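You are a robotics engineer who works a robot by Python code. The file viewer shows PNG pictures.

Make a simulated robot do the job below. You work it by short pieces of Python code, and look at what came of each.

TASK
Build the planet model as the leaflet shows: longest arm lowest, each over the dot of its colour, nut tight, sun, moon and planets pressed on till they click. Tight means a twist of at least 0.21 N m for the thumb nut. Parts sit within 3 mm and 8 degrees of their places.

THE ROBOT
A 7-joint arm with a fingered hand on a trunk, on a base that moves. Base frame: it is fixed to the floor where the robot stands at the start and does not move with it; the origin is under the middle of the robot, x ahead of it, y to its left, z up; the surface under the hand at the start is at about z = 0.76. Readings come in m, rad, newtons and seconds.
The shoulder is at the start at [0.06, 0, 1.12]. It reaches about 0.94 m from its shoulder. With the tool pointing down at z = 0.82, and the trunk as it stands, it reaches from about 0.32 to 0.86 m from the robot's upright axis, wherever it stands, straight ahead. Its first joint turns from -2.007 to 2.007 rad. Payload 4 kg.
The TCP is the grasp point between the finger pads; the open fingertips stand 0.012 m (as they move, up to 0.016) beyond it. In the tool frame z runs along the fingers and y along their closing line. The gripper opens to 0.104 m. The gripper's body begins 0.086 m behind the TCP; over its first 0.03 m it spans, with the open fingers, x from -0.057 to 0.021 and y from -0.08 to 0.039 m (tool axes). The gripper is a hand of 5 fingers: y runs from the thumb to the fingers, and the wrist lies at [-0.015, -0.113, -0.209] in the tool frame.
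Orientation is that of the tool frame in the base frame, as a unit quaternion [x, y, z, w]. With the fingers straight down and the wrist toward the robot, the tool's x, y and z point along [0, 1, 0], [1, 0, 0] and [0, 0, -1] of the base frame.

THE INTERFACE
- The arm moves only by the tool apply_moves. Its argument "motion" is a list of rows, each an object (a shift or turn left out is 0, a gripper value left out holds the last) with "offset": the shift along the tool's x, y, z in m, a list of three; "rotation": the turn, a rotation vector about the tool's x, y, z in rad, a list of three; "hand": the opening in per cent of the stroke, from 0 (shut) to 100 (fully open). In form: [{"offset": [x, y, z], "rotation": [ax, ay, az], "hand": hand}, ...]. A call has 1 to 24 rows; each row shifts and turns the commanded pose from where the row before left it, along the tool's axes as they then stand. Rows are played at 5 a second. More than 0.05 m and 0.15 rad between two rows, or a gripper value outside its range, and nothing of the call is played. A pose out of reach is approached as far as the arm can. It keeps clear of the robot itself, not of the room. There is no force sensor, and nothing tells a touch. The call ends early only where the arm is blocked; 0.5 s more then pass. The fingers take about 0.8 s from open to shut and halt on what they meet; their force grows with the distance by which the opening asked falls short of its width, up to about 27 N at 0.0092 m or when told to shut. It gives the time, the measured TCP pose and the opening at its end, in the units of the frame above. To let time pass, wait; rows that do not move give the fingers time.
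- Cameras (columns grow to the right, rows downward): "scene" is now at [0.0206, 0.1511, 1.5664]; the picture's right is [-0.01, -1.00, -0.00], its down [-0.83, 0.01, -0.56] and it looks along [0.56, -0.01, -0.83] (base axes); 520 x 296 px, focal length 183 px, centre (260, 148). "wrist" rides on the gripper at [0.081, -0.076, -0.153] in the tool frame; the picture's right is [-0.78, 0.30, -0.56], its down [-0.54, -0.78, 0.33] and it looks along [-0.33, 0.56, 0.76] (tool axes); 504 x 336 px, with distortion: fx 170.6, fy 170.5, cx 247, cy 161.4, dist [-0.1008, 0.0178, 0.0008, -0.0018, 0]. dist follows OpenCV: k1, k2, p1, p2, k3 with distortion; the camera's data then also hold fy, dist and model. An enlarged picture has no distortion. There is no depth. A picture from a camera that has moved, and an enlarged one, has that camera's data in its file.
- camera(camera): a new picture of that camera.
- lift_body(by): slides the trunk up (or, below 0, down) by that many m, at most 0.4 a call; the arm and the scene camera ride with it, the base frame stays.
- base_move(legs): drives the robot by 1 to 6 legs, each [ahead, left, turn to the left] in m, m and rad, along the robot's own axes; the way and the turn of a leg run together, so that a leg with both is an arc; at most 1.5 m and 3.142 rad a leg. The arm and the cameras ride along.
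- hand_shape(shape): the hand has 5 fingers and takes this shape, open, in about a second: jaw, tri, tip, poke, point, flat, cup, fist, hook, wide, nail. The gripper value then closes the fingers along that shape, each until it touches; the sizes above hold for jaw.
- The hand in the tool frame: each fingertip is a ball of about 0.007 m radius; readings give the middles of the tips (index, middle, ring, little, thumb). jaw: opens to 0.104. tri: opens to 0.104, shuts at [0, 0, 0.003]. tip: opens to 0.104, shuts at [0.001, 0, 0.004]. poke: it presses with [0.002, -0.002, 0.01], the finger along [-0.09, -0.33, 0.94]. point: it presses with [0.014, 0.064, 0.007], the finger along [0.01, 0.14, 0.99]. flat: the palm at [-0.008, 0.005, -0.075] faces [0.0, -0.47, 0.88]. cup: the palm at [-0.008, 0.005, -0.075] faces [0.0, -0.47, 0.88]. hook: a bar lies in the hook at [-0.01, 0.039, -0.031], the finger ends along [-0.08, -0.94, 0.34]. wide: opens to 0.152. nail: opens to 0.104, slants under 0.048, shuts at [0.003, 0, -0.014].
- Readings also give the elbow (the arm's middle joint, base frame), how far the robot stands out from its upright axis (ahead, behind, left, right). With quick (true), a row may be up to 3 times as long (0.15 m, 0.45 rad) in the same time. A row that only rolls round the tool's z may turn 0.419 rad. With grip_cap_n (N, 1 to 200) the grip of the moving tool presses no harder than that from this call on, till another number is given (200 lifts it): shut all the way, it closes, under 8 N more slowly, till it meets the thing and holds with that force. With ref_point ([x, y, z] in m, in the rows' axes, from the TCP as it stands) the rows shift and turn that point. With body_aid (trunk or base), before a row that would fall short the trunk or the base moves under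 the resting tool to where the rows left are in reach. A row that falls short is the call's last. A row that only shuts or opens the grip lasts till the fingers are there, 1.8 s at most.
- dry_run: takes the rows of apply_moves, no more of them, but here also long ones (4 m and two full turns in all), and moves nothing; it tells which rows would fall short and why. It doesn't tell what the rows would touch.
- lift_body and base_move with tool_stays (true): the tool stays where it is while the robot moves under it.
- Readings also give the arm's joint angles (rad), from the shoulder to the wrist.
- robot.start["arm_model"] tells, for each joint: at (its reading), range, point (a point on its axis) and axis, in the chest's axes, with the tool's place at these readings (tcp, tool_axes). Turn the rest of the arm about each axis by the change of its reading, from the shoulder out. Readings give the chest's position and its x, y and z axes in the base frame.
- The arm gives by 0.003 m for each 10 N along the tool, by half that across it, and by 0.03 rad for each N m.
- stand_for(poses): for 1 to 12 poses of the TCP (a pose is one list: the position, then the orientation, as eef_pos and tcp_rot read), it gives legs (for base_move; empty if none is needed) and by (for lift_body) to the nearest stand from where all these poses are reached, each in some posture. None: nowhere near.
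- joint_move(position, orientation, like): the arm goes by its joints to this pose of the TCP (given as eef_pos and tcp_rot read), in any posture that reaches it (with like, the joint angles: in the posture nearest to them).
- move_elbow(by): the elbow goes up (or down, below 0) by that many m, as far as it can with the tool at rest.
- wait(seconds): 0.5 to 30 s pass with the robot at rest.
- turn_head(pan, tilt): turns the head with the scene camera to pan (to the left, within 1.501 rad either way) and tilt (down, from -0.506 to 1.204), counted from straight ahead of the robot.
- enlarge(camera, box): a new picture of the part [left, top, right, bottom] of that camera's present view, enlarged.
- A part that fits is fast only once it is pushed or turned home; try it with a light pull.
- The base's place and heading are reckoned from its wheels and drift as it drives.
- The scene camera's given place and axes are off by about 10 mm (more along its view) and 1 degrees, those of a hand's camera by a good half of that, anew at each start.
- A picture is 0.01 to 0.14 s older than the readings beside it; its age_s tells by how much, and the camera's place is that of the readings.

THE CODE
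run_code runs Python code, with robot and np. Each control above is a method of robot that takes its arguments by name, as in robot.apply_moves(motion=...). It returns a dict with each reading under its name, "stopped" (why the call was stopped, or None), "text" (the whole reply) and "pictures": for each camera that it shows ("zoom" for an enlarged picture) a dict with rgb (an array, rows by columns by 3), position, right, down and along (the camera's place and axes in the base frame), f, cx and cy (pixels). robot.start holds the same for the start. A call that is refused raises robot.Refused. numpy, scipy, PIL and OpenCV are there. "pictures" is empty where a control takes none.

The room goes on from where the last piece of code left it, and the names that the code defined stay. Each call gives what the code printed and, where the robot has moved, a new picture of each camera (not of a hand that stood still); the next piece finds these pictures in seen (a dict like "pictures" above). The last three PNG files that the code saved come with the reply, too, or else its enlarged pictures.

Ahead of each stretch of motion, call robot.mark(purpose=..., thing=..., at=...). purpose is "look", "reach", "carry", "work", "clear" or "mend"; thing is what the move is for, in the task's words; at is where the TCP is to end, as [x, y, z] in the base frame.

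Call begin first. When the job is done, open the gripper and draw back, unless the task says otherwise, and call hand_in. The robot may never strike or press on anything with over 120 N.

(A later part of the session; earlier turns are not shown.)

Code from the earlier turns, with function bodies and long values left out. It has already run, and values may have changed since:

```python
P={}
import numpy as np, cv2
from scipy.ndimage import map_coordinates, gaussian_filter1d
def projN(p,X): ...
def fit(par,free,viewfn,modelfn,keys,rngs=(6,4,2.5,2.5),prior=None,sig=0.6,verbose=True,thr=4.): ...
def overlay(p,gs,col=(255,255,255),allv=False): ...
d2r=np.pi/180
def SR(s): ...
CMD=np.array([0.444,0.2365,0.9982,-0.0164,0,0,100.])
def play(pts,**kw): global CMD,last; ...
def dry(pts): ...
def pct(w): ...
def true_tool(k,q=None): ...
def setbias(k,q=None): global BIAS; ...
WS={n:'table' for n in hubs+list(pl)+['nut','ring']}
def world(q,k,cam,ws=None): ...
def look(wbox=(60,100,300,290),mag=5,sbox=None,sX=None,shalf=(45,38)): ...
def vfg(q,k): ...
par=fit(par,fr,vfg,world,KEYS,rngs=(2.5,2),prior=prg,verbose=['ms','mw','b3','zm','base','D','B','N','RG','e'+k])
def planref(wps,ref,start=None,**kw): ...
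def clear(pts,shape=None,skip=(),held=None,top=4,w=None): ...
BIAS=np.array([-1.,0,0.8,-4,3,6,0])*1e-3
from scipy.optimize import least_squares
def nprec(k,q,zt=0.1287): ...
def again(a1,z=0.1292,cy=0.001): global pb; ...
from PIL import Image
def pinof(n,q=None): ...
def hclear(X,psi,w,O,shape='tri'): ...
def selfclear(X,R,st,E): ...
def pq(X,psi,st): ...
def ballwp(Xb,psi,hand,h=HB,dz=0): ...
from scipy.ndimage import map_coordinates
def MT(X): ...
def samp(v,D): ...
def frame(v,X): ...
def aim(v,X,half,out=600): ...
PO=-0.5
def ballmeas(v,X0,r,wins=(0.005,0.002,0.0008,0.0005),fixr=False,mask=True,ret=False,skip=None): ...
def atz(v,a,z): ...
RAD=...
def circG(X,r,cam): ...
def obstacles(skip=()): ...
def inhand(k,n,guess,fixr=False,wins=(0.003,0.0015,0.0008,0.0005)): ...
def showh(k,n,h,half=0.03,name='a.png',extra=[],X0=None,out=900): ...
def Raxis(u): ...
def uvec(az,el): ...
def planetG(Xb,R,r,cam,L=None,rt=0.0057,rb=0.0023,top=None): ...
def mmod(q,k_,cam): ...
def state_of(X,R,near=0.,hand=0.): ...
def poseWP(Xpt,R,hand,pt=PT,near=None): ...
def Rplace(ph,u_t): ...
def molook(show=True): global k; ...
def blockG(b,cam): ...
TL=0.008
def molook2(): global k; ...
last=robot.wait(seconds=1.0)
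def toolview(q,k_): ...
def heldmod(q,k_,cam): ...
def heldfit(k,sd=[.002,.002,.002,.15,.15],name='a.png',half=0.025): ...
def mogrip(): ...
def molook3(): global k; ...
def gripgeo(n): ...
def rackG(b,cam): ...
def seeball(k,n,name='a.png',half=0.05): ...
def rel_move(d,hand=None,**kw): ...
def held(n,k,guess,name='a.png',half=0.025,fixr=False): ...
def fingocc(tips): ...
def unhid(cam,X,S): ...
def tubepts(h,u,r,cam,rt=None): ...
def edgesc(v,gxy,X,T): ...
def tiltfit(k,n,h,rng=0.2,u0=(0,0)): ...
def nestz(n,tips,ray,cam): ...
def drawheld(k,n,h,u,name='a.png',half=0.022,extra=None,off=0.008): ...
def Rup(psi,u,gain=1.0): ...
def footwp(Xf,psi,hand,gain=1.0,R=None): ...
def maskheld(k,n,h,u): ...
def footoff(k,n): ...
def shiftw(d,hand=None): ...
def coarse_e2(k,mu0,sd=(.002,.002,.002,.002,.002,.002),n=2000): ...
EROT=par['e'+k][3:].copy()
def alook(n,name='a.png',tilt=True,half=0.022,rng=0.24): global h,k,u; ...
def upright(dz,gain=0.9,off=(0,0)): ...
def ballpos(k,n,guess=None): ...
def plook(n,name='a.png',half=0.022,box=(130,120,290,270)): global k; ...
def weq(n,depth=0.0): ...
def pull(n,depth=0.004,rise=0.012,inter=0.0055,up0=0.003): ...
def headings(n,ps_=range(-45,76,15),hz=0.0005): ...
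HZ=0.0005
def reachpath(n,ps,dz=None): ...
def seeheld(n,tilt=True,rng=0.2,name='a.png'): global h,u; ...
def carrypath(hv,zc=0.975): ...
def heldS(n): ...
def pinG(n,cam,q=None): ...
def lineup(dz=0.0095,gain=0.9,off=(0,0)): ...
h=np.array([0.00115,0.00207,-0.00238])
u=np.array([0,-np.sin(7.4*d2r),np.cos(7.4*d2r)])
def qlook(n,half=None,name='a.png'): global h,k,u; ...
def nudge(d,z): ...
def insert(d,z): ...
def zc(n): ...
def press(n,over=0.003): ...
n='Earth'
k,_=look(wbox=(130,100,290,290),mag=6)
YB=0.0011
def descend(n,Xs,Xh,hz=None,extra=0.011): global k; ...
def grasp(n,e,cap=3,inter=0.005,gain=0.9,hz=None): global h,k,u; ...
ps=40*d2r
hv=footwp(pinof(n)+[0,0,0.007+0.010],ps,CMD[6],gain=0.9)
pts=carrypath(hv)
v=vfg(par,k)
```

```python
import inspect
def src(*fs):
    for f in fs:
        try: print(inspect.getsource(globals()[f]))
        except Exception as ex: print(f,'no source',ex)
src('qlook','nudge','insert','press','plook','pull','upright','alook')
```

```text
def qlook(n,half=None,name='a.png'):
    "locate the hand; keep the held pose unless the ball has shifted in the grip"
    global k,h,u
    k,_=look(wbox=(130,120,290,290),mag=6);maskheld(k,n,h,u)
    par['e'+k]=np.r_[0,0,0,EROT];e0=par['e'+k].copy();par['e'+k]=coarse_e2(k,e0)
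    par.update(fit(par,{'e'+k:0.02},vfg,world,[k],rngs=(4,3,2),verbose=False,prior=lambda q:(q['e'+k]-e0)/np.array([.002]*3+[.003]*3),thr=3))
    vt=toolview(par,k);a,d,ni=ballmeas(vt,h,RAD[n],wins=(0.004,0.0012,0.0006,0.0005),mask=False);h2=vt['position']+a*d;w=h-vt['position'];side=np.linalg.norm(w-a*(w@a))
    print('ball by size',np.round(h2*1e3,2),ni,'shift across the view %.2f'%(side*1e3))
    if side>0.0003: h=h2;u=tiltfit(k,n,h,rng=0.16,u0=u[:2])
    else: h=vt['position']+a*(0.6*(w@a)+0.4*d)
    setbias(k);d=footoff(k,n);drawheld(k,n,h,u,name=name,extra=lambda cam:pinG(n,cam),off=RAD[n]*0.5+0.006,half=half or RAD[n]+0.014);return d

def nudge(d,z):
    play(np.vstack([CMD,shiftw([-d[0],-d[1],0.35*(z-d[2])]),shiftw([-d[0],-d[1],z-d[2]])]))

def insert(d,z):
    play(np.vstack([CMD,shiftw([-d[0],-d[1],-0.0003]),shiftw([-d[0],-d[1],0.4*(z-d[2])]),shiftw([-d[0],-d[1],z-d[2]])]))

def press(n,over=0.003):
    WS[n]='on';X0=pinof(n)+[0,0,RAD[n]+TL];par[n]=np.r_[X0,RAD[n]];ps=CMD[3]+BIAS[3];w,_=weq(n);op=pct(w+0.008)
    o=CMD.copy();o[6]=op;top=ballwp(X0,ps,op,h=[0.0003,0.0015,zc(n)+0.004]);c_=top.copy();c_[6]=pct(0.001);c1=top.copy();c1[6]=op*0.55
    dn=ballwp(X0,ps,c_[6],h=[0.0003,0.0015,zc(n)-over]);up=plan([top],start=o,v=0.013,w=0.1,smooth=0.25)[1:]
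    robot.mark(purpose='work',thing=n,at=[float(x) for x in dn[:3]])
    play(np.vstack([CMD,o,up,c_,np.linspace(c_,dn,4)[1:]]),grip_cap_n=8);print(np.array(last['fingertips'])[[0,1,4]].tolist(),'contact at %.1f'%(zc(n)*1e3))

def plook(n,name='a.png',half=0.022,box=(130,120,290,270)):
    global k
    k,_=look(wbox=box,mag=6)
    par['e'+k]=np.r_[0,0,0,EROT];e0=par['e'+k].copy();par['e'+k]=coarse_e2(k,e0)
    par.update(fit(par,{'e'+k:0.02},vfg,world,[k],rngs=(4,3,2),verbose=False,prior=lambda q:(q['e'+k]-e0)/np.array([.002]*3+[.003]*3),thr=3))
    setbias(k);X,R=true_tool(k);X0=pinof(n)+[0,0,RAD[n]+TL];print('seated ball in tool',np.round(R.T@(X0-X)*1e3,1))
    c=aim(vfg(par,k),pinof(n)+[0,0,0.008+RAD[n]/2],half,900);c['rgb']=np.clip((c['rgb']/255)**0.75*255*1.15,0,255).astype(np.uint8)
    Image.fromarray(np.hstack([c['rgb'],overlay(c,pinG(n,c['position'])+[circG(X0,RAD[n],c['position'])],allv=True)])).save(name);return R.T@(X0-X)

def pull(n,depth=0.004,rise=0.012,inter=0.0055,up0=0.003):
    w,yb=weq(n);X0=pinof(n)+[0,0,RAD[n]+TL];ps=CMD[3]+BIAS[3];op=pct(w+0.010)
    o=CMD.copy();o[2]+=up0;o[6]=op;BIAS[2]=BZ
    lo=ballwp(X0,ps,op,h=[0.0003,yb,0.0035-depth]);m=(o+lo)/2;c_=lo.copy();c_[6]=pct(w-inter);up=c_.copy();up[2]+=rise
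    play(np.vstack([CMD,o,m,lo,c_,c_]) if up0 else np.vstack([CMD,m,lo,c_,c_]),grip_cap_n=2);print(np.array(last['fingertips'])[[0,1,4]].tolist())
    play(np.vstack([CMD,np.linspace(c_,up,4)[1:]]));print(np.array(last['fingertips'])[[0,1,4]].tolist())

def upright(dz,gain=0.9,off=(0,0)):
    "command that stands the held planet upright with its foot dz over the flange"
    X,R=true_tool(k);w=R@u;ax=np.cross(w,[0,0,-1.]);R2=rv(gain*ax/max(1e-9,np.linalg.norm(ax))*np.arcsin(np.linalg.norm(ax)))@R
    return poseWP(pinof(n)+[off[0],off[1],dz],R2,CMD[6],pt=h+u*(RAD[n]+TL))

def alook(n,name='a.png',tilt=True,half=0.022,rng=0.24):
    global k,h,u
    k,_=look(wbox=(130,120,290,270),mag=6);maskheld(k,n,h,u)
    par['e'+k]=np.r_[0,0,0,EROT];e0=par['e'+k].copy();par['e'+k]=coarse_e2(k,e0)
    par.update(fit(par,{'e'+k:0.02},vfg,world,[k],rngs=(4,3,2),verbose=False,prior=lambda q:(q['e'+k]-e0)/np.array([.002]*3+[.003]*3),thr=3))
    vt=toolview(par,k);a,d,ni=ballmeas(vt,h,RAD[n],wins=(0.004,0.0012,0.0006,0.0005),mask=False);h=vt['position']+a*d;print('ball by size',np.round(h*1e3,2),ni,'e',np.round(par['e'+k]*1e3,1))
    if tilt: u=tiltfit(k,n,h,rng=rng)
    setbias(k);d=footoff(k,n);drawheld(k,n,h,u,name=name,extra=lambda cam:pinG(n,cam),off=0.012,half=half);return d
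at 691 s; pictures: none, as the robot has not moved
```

```python
robot.mark(purpose='carry',thing='Earth',at=[float(x) for x in pinof('Earth')+[0,0,RAD['Earth']+TL]])
lineup()
d=qlook(n)
```

```text
t 692.4 rows 3 meas-cmd mm [ 1.6 -2.  -0.6] mrad [-9.  2. -0.] w 0.0197 q [0.525, 0.934, 1.045, 1.82, -1.56, 0.293, 0.733] ["joints allow a turn about the tool's z of: [0.0, 0.0]"] 
ball by size [-0.59  2.56 -1.26] 84 shift across the view 0.07
BIAS mm [-2.4  1.2 -0.8] mrad [-18.3  -0.2   1. ]
foot - pin mm [-0.99 -0.3  11.54] lean deg [ 0.4 -0. ]
at 692 s; pictures: scene, wrist, a.png
```

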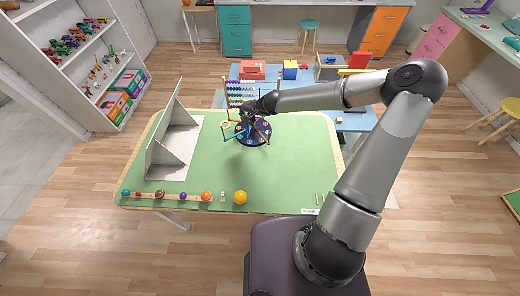

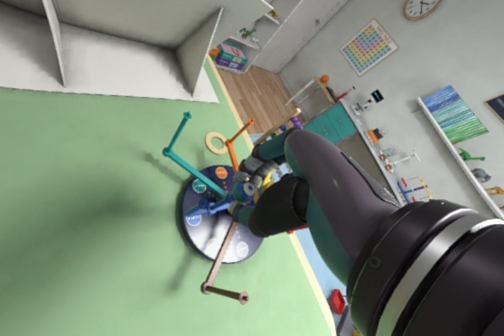

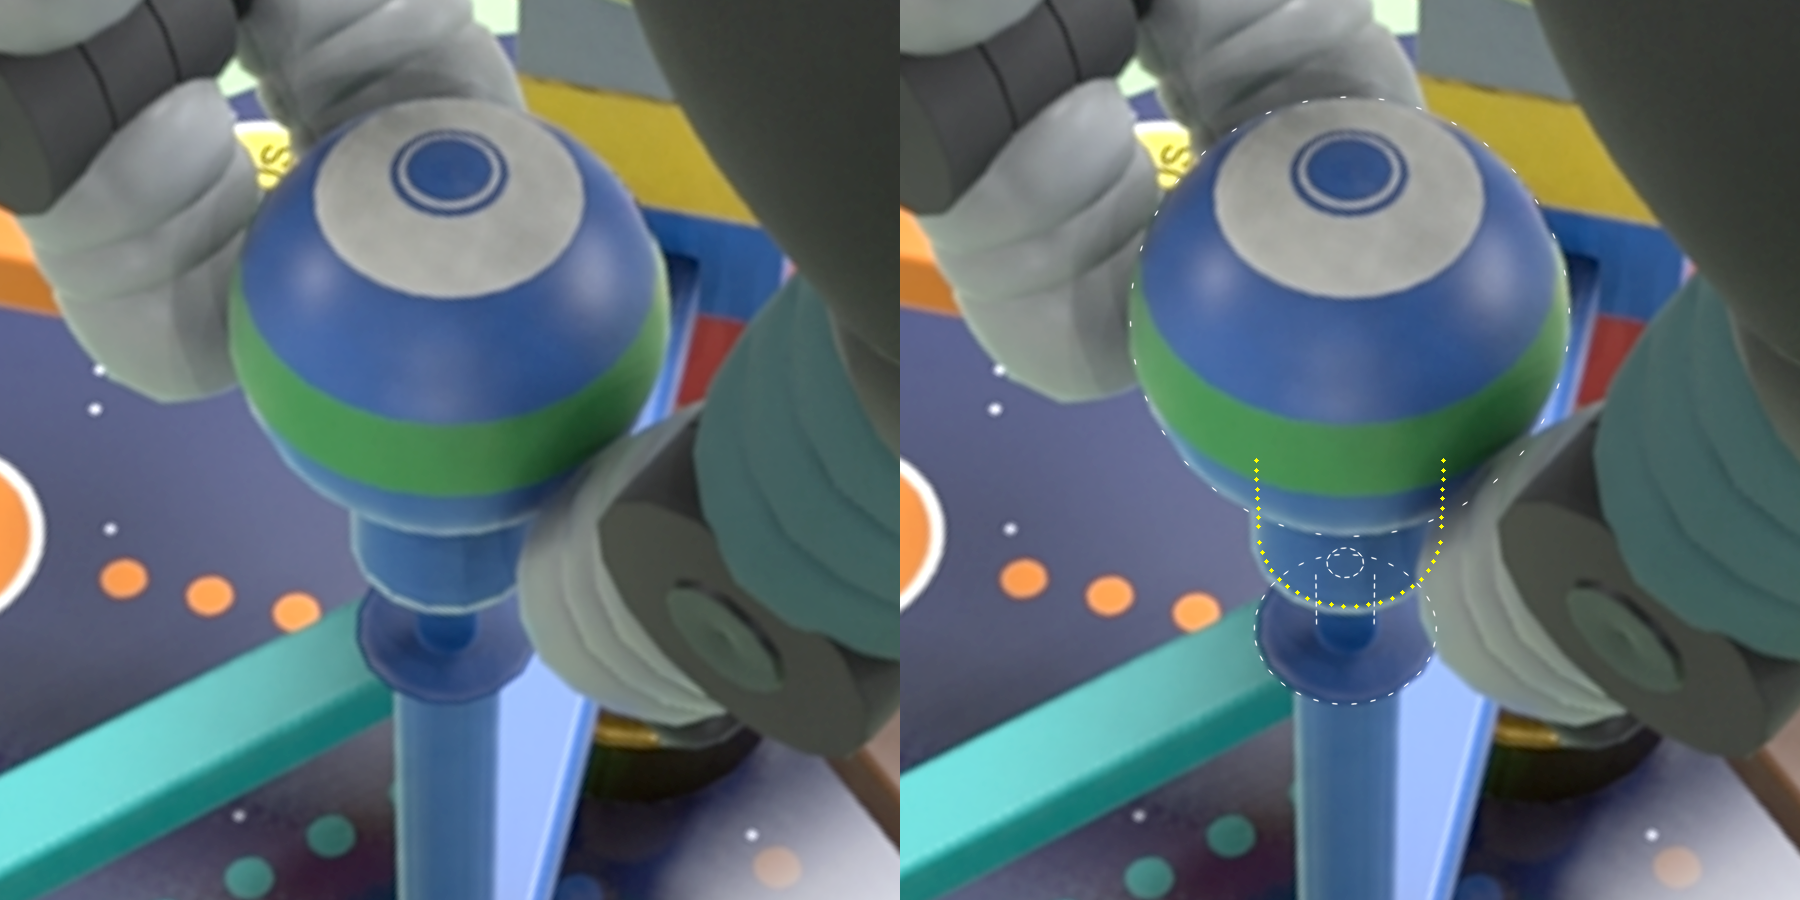

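```python
nudge(d,0.008)
d=qlook(n)
```

```text
t 693.2 rows 2 meas-cmd mm [ 0.6 -0.6 -1.8] mrad [-9.  2. -0.] w 0.0197 q [0.517, 0.939, 1.037, 1.815, -1.576, 0.288, 0.745] ["joints allow a turn about the tool's z of: [0.0, 0.0]"] 
ball by size [-0.63  2.59 -1.18] 85 shift across the view 0.00
BIAS mm [-2.1  1.6 -0.8] mrad [-18.   -0.5   1.1]
foot - pin mm [0.4  0.45 7.87] lean deg [ 0.4 -0. ]
at 693 s; pictures: scene, wrist, a.png
```

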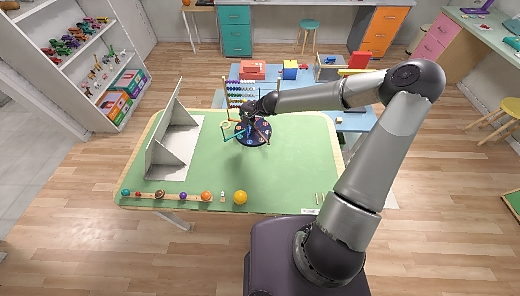

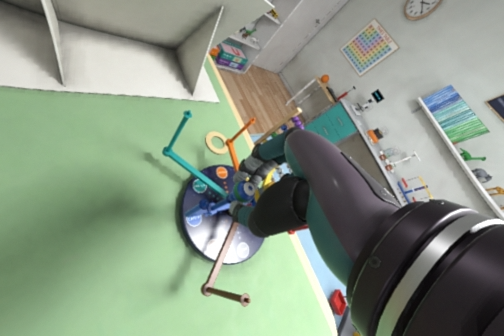

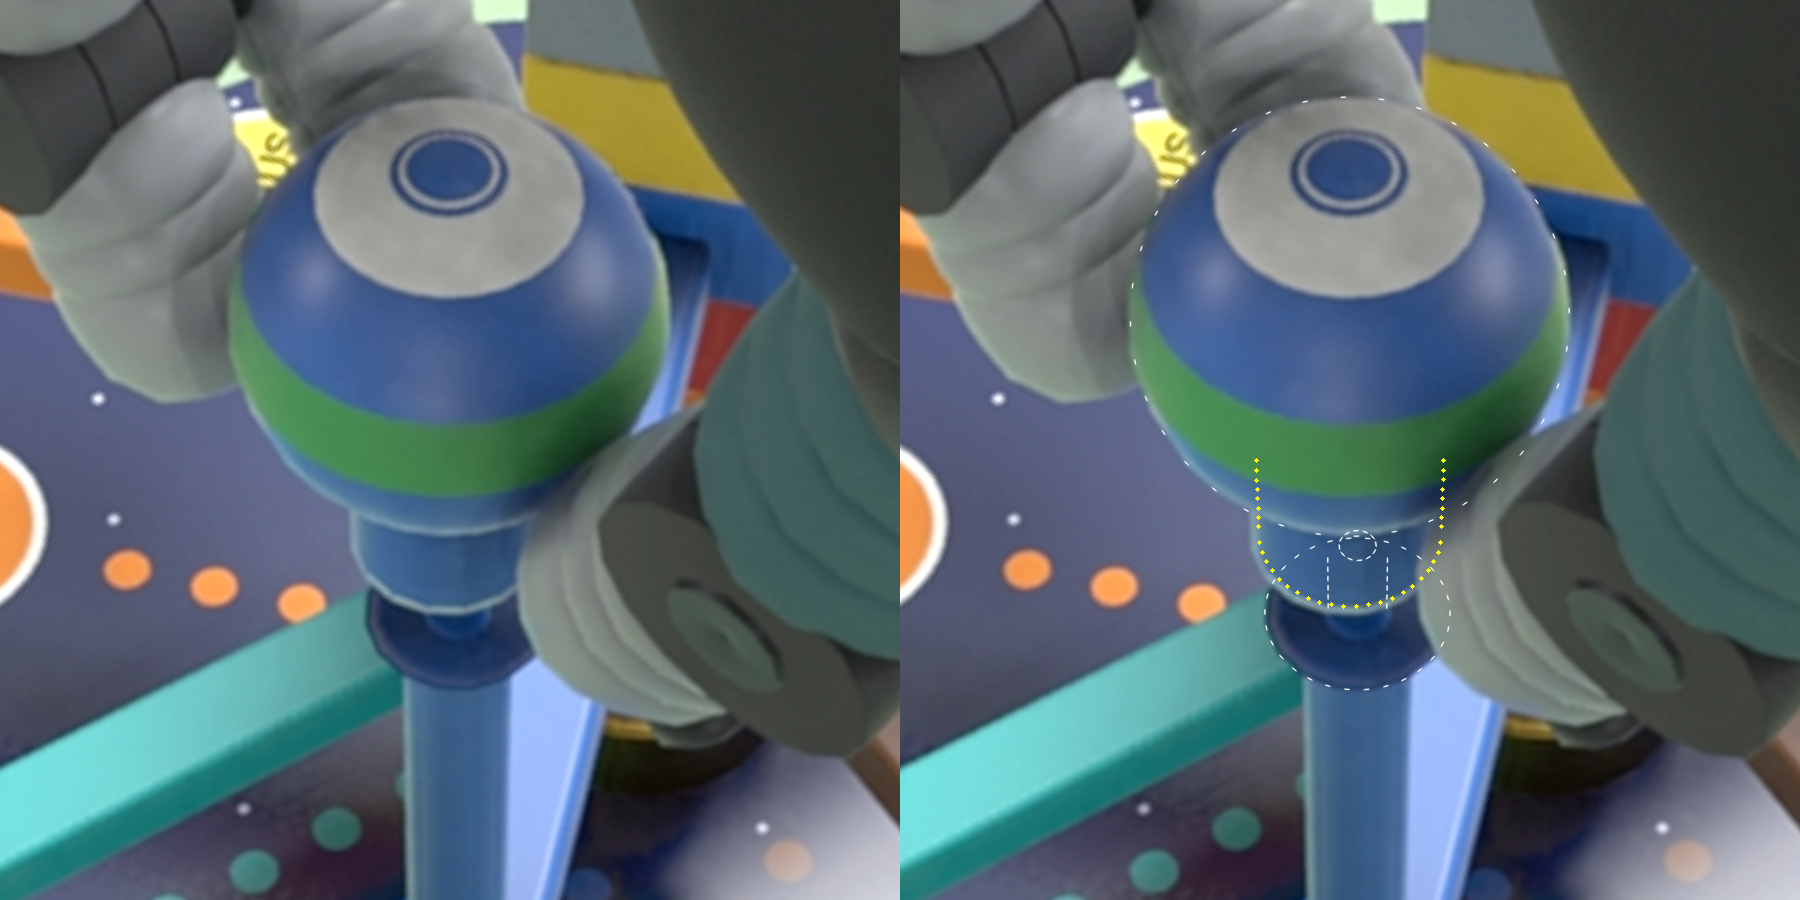

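```python
d2=d+np.array([-0.0001,0.00025,0])
insert(d2,0.0045)
d=qlook(n)
```

```text
t 694.3 rows 3 meas-cmd mm [-0.2 -1.1 -0.4] mrad [-9.  2. -0.] w 0.0191 q [0.517, 0.939, 1.026, 1.82, -1.599, 0.279, 0.766] ["joints allow a turn about the tool's z of: [0.0, 0.0]"] 
ball by size [-2.67  3.36 -6.14] 86 shift across the view 4.60
lean deg (tool x,y) [4.  2.9] score 43.4 n 22
BIAS mm [-2.5  0.7 -0.7] mrad [-18.5  -1.1   0.6]
foot - pin mm [2.89 0.62 9.76] lean deg [5.3 9.2]
at 694 s; pictures: scene, wrist, a.png
```

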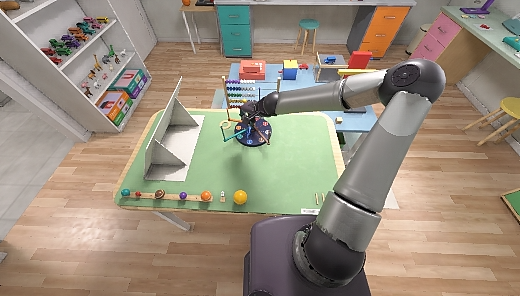

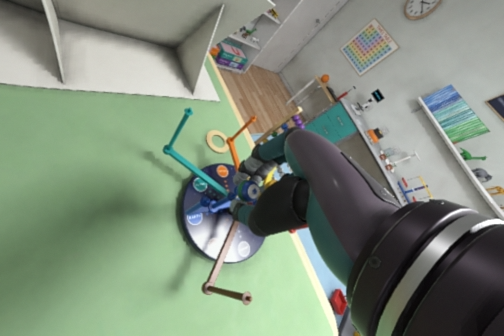

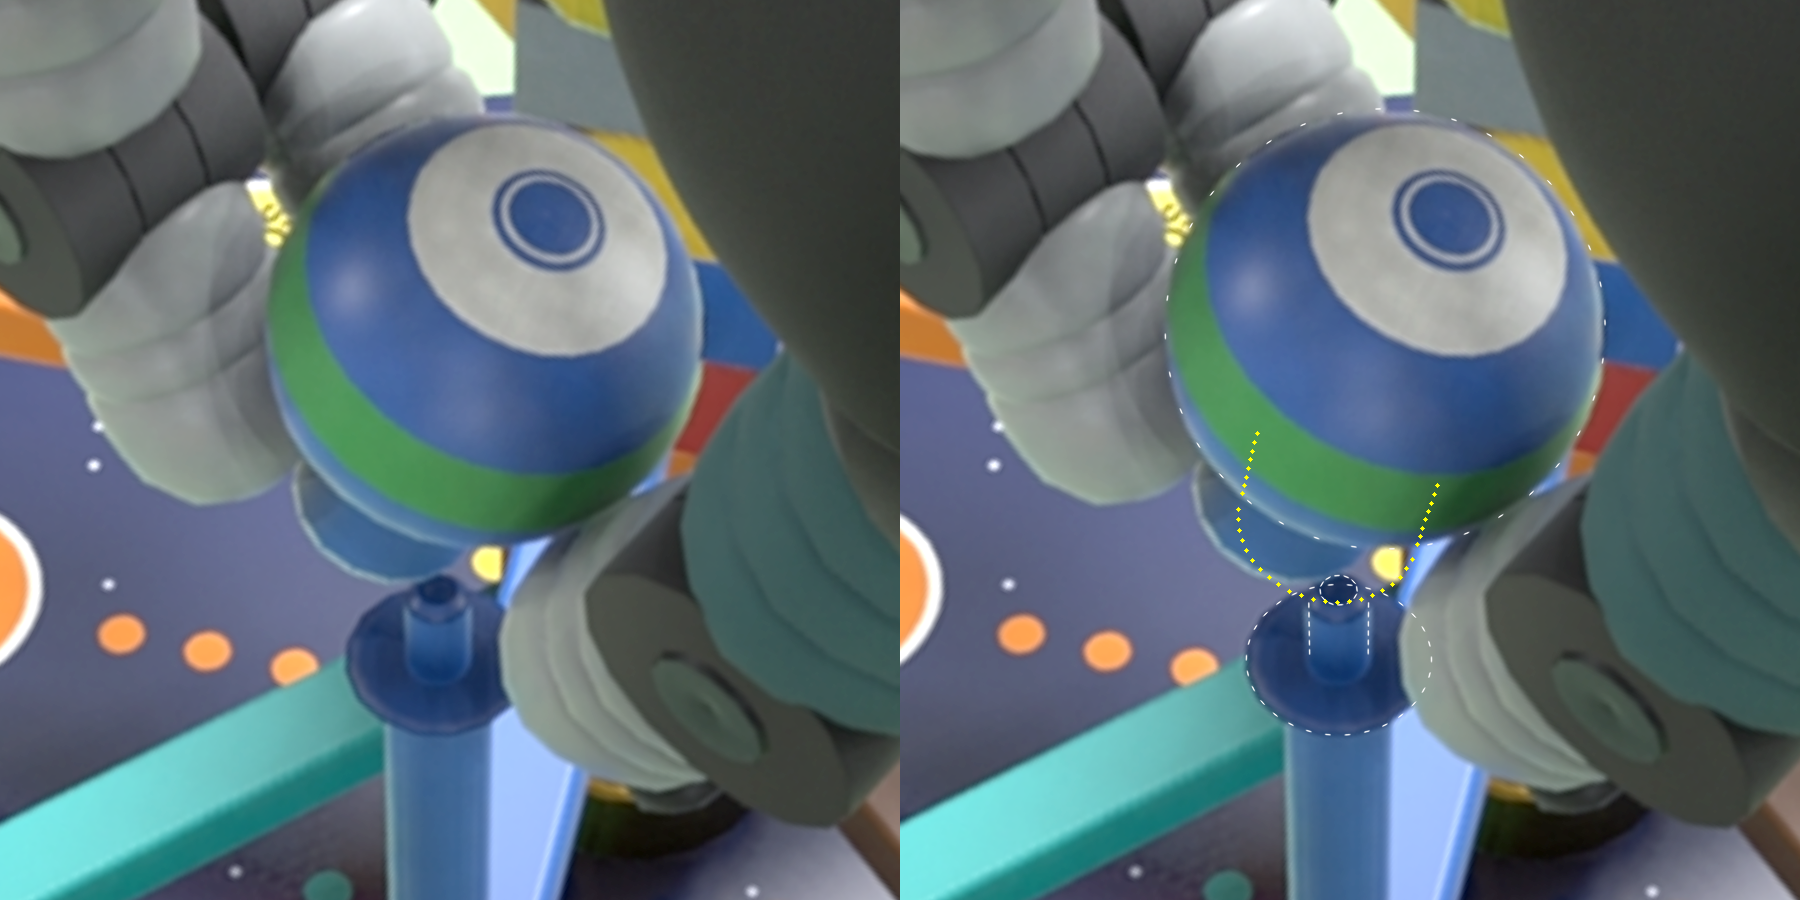

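```python
def basis(u):
    e1=np.cross(u,[1.,0,0]);e1/=np.linalg.norm(e1);return e1,np.cross(u,e1)
def latpts(h,u,r,th,cam,m=72,lim=0.25):
    "visible points of the circle at polar angle th from the top (u points to the foot)"
    e1,e2=basis(u);a=np.arange(m)*2*np.pi/m;N=-u*np.cos(th)+np.sin(th)*(np.outer(np.cos(a),e1)+np.outer(np.sin(a),e2));X=h+r*N
    D=cam-X;D/=np.linalg.norm(D,axis=1,keepdims=True);ok=(N*D).sum(1)>lim;T=-np.outer(np.sin(a),e1)+np.outer(np.cos(a),e2);return X,T,ok
def uof(a): return np.array([a[0],a[1],np.sqrt(1-a[0]**2-a[1]**2)])
def latprof(k,h,u,r):
    v=toolview(par,k);S=fingocc(P[k]['tips']);out=[]
    for th in np.radians(np.arange(2,130,0.5)):
        X,T,ok=latpts(h,u,r,th,v['position']);ok&=unhid(v['position'],X,S)
        out.append(samp(v,X[ok]-v['position'])[0].mean(0) if ok.sum()>3 else [np.nan]*3)
    return np.array(out)
h251=np.array([-0.55,2.5,-1.35])*1e-3;u251=uof([0,-0.12])
pr=latprof('w251',h251,u251,RAD[n]);g=np.linalg.norm(np.gradient(pr,axis=0),axis=1);ths=np.arange(2,130,0.5)
from scipy.signal import find_peaks
pk,_=find_peaks(np.nan_to_num(g),height=3);print([(ths[i],round(g[i],1)) for i in pk])
for kk,hh in (('w251',h251),('w252',h)):
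    v=toolview(par,kk);a=hh-v['position'];a/=np.linalg.norm(a);t=np.array(P[kk]['tips'])[[0,1,4]];print(kk,np.round(t*1e3,1).tolist())
    for s in (-2,-1,0,1,2,3): x=hh+a*s*1e-3;print(s,np.round(x*1e3,1),np.round((np.linalg.norm(t-x,axis=1)-RAD[n]-0.007)*1e3,2))
```

```text
[(np.float64(10.5), np.float64(19.5)), (np.float64(12.5), np.float64(18.0)), (np.float64(14.5), np.float64(19.8)), (np.float64(33.0), np.float64(3.5)), (np.float64(35.0), np.float64(20.7)), (np.float64(67.5), np.float64(7.1)), (np.float64(91.0), np.float64(4.0)), (np.float64(92.0), np.float64(4.1)), (np.float64(101.5), np.float64(3.1)), (np.float64(107.0), np.float64(4.9)), (np.float64(108.5), np.float64(5.9)), (np.float64(110.0), np.float64(7.2))]
w251 [[7.8, 15.8, 4.1], [-9.3, 17.2, 3.2], [0.5, -16.0, 3.4]]
-2 [ 0.3  1.7 -3. ] [-1.56  0.18 -0.22]
-1 [-0.1  2.1 -2.2] [-2.02 -0.59 -0.1 ]
0 [-0.6  2.5 -1.4] [-2.43 -1.35  0.08]
1 [-1.   2.9 -0.5] [-2.79 -2.08  0.31]
2 [-1.4  3.3  0.3] [-3.09 -2.78  0.58]
3 [-1.8  3.7  1.1] [-3.34 -3.44  0.9 ]
w252 [[8.3, 13.8, 3.4], [-8.8, 16.0, 2.1], [-0.3, -13.8, 2.4]]
-2 [-1.8  2.5 -7.8] [-0.24 -0.97  0.25]
-1 [-2.2  2.9 -6.9] [-0.72 -1.87  0.23]
0 [-2.7  3.4 -6.1] [-1.15 -2.76  0.26]
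1 [-3.1  3.8 -5.3] [-1.54 -3.64  0.34]
2 [-3.5  4.2 -4.5] [-1.88 -4.5   0.47]
3 [-3.9  4.6 -3.7] [-2.16 -5.35  0.66]
at 694 s; pictures: none, as the robot has not moved
```

```python
def latedges(v,S,h,u,r,th,win,m=72):
    X,T,ok=latpts(h,u,r,th,v['position'],m);ok&=unhid(v['position'],X,S);X=X[ok];T=T[ok]
    if len(X)==0: return np.zeros((0,2)),ok,np.zeros(0)
    uv=projN(v,X);t=projN(v,X+T*1e-4)-uv;t/=np.linalg.norm(t,axis=1,keepdims=True);nn=np.c_[-t[:,1],t[:,0]];s=np.arange(-win-2,win+2.01,0.25)
    Q=uv[:,None]+s[None,:,None]*nn[:,None];I=np.stack([map_coordinates(v['rgb'][...,c].astype(float),[Q[...,1]+PO,Q[...,0]+PO],order=1) for c in range(3)],-1)
    g=np.linalg.norm(gaussian_filter1d(I,3,axis=1,order=1),axis=2)*4;g[:,:8]=0;g[:,-8:]=0;i=g.argmax(1);gm=g[np.arange(len(i)),i]
    return Q[np.arange(len(i)),i],ok,gm
def latfit(k,n,h,u,ths,wins=(8,4,2,1.5),freeth=False,r=None,freeh=False):
    r=r or RAD[n];v=toolview(par,k);S=fingocc(P[k]['tips']);ths=np.array(ths,float);h0=h.copy();th0=ths.copy()
    for win in wins:
        E=[latedges(v,S,h,u,r,t,win) for t in ths]
        def res(p):
            uu=uof(p[:2]);out=[]
            for j,(Q,ok,gm) in enumerate(E):
                if not len(Q): continue
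                X,T,_=latpts(p[2:5],uu,r,p[5+j],v['position']);uv=projN(v,X[ok]);t=projN(v,X[ok]+T[ok]*1e-4)-uv;t/=np.linalg.norm(t,axis=1,keepdims=True)
                out.append(((Q-uv)*np.c_[-t[:,1],t[:,0]]).sum(1)*np.sqrt(np.minimum(gm,10)/10)/0.3)
            return np.r_[np.concatenate(out),(p[2:5]-h0)/(0.002 if freeh else 2e-6),(p[5:]-th0)/(0.05 if freeth else 1e-5)]
        s=least_squares(res,np.r_[u[:2],h,ths],loss='soft_l1',x_scale=np.r_[.01,.01,[1e-4]*3,[.01]*len(ths)]);p=s.x;u=uof(p[:2]);h=p[2:5];ths=p[5:]
    print(k,'lean',np.round(np.degrees(np.arcsin(u[:2])),1),'h',np.round(h*1e3,2),'th',np.round(np.degrees(ths),1),'rms px %.2f'%(0.3*np.sqrt(np.mean(s.fun[:-3-len(ths)]**2))),len(s.fun));return h,u,ths
def latdraw(k,n,h,u,ths,name='a.png',half=None,extra=True):
    X,R=true_tool(k);vw=vfg(par,k);c=aim(vw,X+R@(h+u*0.008),half or RAD[n]+0.012,900);c['rgb']=np.clip((c['rgb']/255)**0.75*255*1.15,0,255).astype(np.uint8)
    I=overlay(c,[circG(X+R@h,RAD[n],c['position'])]+(pinG(n,c['position']) if extra else []),allv=True).copy();Xp=[tubepts(X+R@h,R@u,RAD[n],c['position'])[0]]
    for t in ths: A,_,ok=latpts(X+R@h,R@u,RAD[n],t,c['position'],36);Xp.append(A[ok])
    for p in projN(c,np.vstack(Xp)): cv2.circle(I,(int(p[0]),int(p[1])),2,(255,255,0),-1)
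    Image.fromarray(np.hstack([c['rgb'],I])).save(name)
THE=np.radians([35,67.5,91.5])
for kk in ('w249','w250','w251'):
    v=toolview(par,kk);a,dd,ni=ballmeas(v,h251,RAD[n],wins=(0.002,0.0012,0.0006,0.0005),mask=False);hh=v['position']+a*dd
    r1=latfit(kk,n,hh,u251,THE,freeth=True,wins=(4,2,1.5));r2=latfit(kk,n,hh,u251,THE,freeth=True,freeh=True,wins=(4,2,1.5))
# coarse start for the new pose from the pole's mark
X,R=true_tool(k);c=aim(vfg(par,k),X+R@(h+u*(RAD[n]*0.5+0.006)),RAD[n]+0.014,900)
D=c['along']+c['right']*(548-450)/c['f']+c['down']*(220-450)/c['f'];D/=np.linalg.norm(D);C=X+R@h-c['position'];t=D@C-np.sqrt(RAD[n]**2-(C@C-(D@C)**2));un=-R.T@(t*D-C)/RAD[n];print(np.degrees(np.arcsin(un[:2])))
h2,u2,th2=latfit(k,n,h,un,r1[2],wins=(5,3,2,1.5));h3,u3,th3=latfit(k,n,h,u2,r1[2],freeth=True,freeh=True,wins=(3,2,1.5))
latdraw(k,n,h2,u2,th2)
```

```text
w249 lean [ 0.8 -7.9] h [-0.46  2.34 -1.52] th [36.  68.5 92.8] rms px 0.30 121
w249 lean [ 0.4 -7.3] h [-0.12  2.04 -2.3 ] th [35.7 68.1 92.2] rms px 0.39 125
w250 lean [ 1.  -7.8] h [-0.61  2.58 -1.22] th [36.1 68.8 93.1] rms px 0.29 120
w250 lean [-0.2 -7.2] h [ 0.74  1.12 -4.16] th [35.2 67.  90.3] rms px 0.44 126
w251 lean [ 1.  -7.8] h [-0.59  2.57 -1.26] th [36.1 68.7 93. ] rms px 0.31 120
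w251 lean [-0.3 -7. ] h [ 0.74  1.14 -4.19] th [35.1 67.  90.5] rms px 0.46 128
[ 4.4445 11.8231]
w252 lean [ 6.8 11.4] h [-2.67  3.35 -6.14] th [36.1 68.7 93. ] rms px 0.42 134
w252 lean [ 7.  10.6] h [-1.79  2.46 -7.48] th [35.6 67.6 91. ] rms px 0.47 135
at 694 s; pictures: a.png
```

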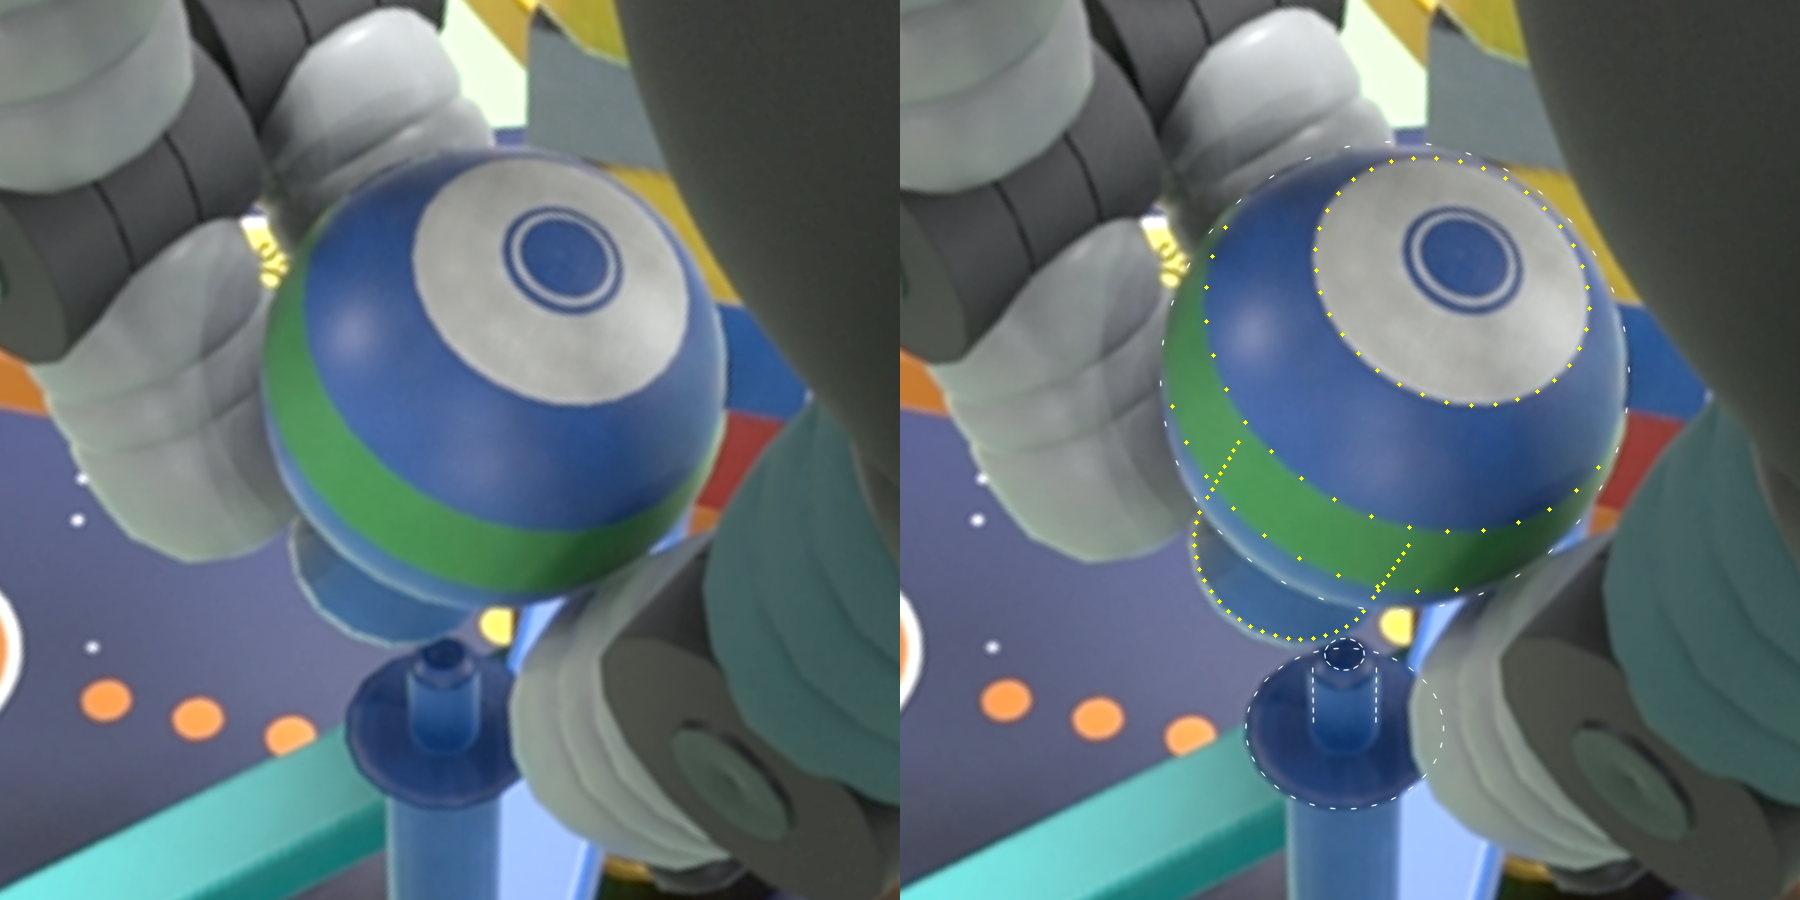

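```python
h,u=h2,u2;THE=th2
prev=None
for i in range(205,253):
    kk='w%d'%i
    if kk not in P or not np.any(par['e'+kk]): prev=None;continue
    X,R=true_tool(kk);c=P[kk]['cmd'];q=np.array(P[kk]['r']['joint angles'] if 'joint angles' in P[kk]['r'] else P[kk]['r']['joints'])
    Xr=np.array(P[kk]['r']['eef_pos'])
    if prev is not None and np.linalg.norm(c[:3]-prev[1][:3])<0.02:
        print(i,'dc',np.round((c[:3]-prev[1][:3])*1e3,1),'err',np.round((X-prev[0]-c[:3]+prev[1][:3])*1e3,1),'bias',np.round((X-c[:3])*1e3,1),'dq',np.int32((q-prev[2])*1e3))
    prev=(X,c,q)
```

```text
210 dc [-0.2  0.3 -2. ] err [-0.1 -1.2 -0.2] bias [-1.1 -1.4  0.7] dq [-1  0 -4  0  0  0  0]
211 dc [0.1 1.  0.5] err [0.9 0.4 0.4] bias [-0.2 -0.9  1. ] dq [-6  0 -2 -4  0  0  4]
212 dc [0. 0. 0.] err [-0.8 -0.7 -0.3] bias [-1.  -1.6  0.7] dq [ 4  4  4  0  4  0 -4]
215 dc [-0.5  0.9 -1. ] err [-0.2 -0.5  0.2] bias [ 0.3 -1.4  0.8] dq [-2  3  1  0  2  5 -3]
216 dc [0. 0. 0.] err [-0.1 -0.  -0.1] bias [ 0.2 -1.4  0.7] dq [0 0 0 0 0 0 0]
217 dc [0. 0. 0.] err [-0.2  0.1 -0. ] bias [ 0.1 -1.4  0.7] dq [0 0 0 0 0 0 0]
218 dc [0. 0. 0.] err [0.4 0.4 0.1] bias [ 0.5 -0.9  0.8] dq [0 0 0 0 0 0 0]
225 dc [ -0.1  -1.5 -13.5] err [-1.2 -0.8 -1.8] bias [-1.6  0.6 -0.2] dq [ -3  16 -26   8 -30 -16  28]
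226 dc [0.  2.9 0.3] err [ 0.1 -0.4 -0.6] bias [-1.5  0.2 -0.8] dq [-7  2  0 -2  2  2  1]
227 dc [-0.1  0.5  0.9] err [-0.4  1.4  0.8] bias [-1.9  1.6  0. ] dq [-91 -16 -56  -7 -56 108  13]
228 dc [ 0.3 -1.3 -1.6] err [-0.4 -0.2 -0.3] bias [-2.3  1.4 -0.3] dq [ 0  2 -4  1 -4  0  4]
229 dc [ 0.9  0.3 -5. ] err [-0.1  0.1 -0. ] bias [-2.5  1.5 -0.4] dq [-4  9 -9 -3 -6 -5  5]
230 dc [ 0.1 -0.9 -1.2] err [-0.1  0.6 -0.6] bias [-2.5  2.1 -0.9] dq [ 0  2 -2  0 -4 -2  4]
231 dc [ 0.   0.  -4.5] err [-0.6 -0.3  0.2] bias [-3.2  1.8 -0.7] dq [-2  6 -7  3 -6 -2 10]
233 dc [-2.5  1.4 -4. ] err [-0.2  0.8  2.2] bias [-1.4  1.2  1.3] dq [-2  0 -2 11 -7 -4 14]
234 dc [ 0.5 -0.7 -5.9] err [-0.1 -0.3 -2.6] bias [-1.6  0.9 -1.3] dq [-3 18 -5 -7 -2  2 -5]
235 dc [0.1 0.3 1. ] err [0.9 0.1 1. ] bias [-0.7  0.9 -0.2] dq [  2   0   5   0 -11   4   5]
240 dc [ 0.8  3.8 -6.1] err [ 0.8  1.1 -0.1] bias [-1.2 -1.9 -0.8] dq [ -2  16  -3  -4  -7 -28  16]
241 dc [-0.7 -1.2 -1.6] err [-0.2  1.1  0.5] bias [-1.4 -0.7 -0.3] dq [ 2 -2 -2  2 -4 -3  5]
242 dc [ 0.1 -1.2 -3.5] err [ 0.8  0.3 -0.4] bias [-0.6 -0.4 -0.7] dq [-2  6 -6 -2 -2 -6  2]
243 dc [-1.1  0.2 -4.2] err [ 0.2 -1.1 -0.8] bias [-0.4 -1.5 -1.5] dq [  0   3  -9   6 -11  -8  11]
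245 dc [ 0.9 -0.7 -7.7] err [-0.3  0.2 -2.4] bias [-1.1 -0.4 -1.1] dq [ -7   8 -20 -10  16 -11 -10]
250 dc [ 0.6 -0.8 -6.1] err [-1.2 -0.4  2.1] bias [-2.4  1.2 -0.8] dq [  15   28    6  -20  157  -12 -145]
251 dc [ 1.   0.3 -3.5] err [ 0.3  0.5 -0. ] bias [-2.1  1.6 -0.8] dq [ -8   4  -8  -5 -16  -5  12]
252 dc [-0.3 -0.7 -3.4] err [-0.5 -0.9  0.1] bias [-2.5  0.7 -0.7] dq [  0   0 -10   5 -22  -8  21]
at 694 s; pictures: none, as the robot has not moved
```

```python
print(footoff(k,n))
g=upright(0.0115,1.0);print(np.round(g,4),np.round(CMD,4))
ft=h+u*(RAD[n]+TL);a0=CMD.copy();a0[:3]+=SR(CMD)@ft;a0[2]+=0.002;gr_=g.copy();gr_[:3]+=SR(g)@ft;a1=gr_.copy();a1[2]+=0.003
pts=planref([0.6*a0+0.4*a1+[0,0,0.001,0,0,0,0],a1,gr_],ft,v=0.006,w=0.05,smooth=0.35);print(len(pts));print(clear(pts));dry(pts)
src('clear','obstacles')
cam=g[:3]+SR(g)@[0.081,-0.076,-0.153];w_=pinof(n)-cam;print(w_/np.linalg.norm(w_))
```

```text
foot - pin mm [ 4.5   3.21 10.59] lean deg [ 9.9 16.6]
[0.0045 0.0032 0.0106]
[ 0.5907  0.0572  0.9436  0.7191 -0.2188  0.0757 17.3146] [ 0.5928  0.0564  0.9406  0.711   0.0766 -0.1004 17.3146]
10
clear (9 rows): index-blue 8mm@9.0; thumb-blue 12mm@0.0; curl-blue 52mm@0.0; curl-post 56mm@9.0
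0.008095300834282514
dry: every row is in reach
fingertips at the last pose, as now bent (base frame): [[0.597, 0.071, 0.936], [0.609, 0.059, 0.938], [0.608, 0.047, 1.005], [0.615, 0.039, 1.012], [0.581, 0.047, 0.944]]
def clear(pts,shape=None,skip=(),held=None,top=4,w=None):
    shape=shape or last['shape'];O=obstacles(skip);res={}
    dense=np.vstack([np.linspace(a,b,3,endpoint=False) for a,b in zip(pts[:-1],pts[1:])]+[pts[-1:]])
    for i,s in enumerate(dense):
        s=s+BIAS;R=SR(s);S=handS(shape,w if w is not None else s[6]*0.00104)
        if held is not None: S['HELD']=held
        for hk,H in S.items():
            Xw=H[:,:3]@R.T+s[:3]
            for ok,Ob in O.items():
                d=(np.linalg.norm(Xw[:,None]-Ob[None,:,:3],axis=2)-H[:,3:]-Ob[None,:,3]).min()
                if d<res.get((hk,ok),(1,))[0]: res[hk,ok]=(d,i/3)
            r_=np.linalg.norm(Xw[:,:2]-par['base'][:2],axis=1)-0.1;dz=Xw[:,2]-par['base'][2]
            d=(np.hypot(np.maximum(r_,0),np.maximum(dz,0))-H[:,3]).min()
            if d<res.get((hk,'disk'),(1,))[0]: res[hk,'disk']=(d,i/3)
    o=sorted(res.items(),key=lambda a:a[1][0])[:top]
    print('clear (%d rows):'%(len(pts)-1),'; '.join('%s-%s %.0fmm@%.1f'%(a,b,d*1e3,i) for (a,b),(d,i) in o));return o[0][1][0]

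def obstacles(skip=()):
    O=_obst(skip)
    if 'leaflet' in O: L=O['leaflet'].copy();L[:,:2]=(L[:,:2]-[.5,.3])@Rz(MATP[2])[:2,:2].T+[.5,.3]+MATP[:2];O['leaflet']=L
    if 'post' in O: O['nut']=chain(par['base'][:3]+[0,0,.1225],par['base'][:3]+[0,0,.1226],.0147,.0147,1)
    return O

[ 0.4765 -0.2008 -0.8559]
at 694 s; pictures: scene, wrist
```

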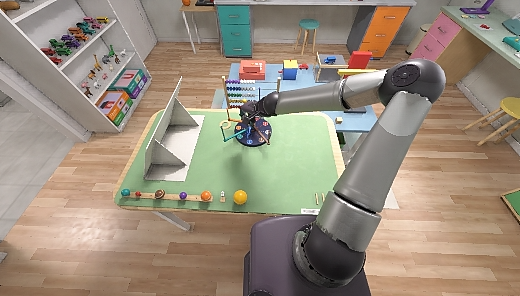

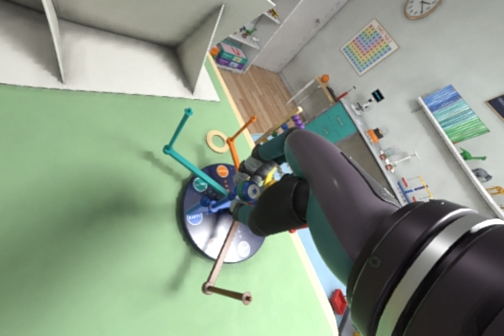

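```python
def rayoff(z,cam,z0=0.007):
    "side offset of a foot at height z that lies on the camera's ray through the pin's tip"
    w=pinof(n)+[0,0,z0]-cam;return w[:2]/w[2]*(z-z0)
g=upright(0.011,1.0,off=rayoff(0.011,cam));gr_=g.copy();gr_[:3]+=SR(g)@ft;a1=gr_.copy();a1[2]+=0.003;a1[:2]+=rayoff(0.009,cam)
pts=planref([0.6*a0+0.4*a1+[0,0,0.001,0,0,0,0],a1,gr_],ft,v=0.006,w=0.05,smooth=0.35)
robot.mark(purpose='mend',thing='Earth',at=[float(x) for x in g[:3]])
play(pts)
def locate(wbox=(130,120,290,290),held=True):
    global k
    k,_=look(wbox=wbox,mag=6)
    if held: maskheld(k,n,h,u)
    par['e'+k]=np.r_[0,0,0,EROT];e0=par['e'+k].copy();par['e'+k]=coarse_e2(k,e0)
    par.update(fit(par,{'e'+k:0.02},vfg,world,[k],rngs=(4,3,2),verbose=False,prior=lambda q:(q['e'+k]-e0)/np.array([.002]*3+[.003]*3),thr=3));setbias(k)
def elook(ths,wins=(5,3,2,1.5)):
    global h,u
    locate();vt=toolview(par,k);a,d,ni=ballmeas(vt,h,RAD[n],wins=(0.004,0.0012,0.0006,0.0005),mask=False);h2=vt['position']+a*d;w=h-vt['position'];side=np.linalg.norm(w-a*(w@a))
    print('ball by size',np.round(h2*1e3,2),ni,'shift across the view %.2f'%(side*1e3))
    h=h2 if side>0.0004 else vt['position']+a*(0.6*(w@a)+0.4*d)
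    h,u,_=latfit(k,n,h,u,ths,wins=wins);d=footoff(k,n);cam=vfg(par,k)['position'];print('off the ray',np.round((d[:2]-rayoff(d[2],cam))*1e3,2));latdraw(k,n,h,u,ths);return d
d=elook(THE)
```

```text
t 696.7 rows 9 meas-cmd mm [ 0.8 -0.8 -0.3] mrad [-11.  -0.   5.] w 0.0198 q [0.351, 0.972, 1.079, 1.616, -1.225, 0.754, 0.391] ["joints allow a turn about the tool's z of: [2.618, -1.92]"] 
BIAS mm [-1.8  2.1 -0.3] mrad [-19.7   0.4   7.2]
ball by size [-3.25  4.98 -6.19] 81 shift across the view 1.49
code299:7: RuntimeWarning: invalid value encountered in sqrt
  def uof(a): return np.array([a[0],a[1],np.sqrt(1-a[0]**2-a[1]**2)])
w253 lean [7.6 6. ] h [-3.25  4.98 -6.19] th [36.1 68.7 93. ] rms px 0.47 123
foot - pin mm [-1.67  1.9  11.33] lean deg [-5.  -2.8]
off the ray [0.71 0.76]
at 697 s; pictures: scene, wrist, a.png
```

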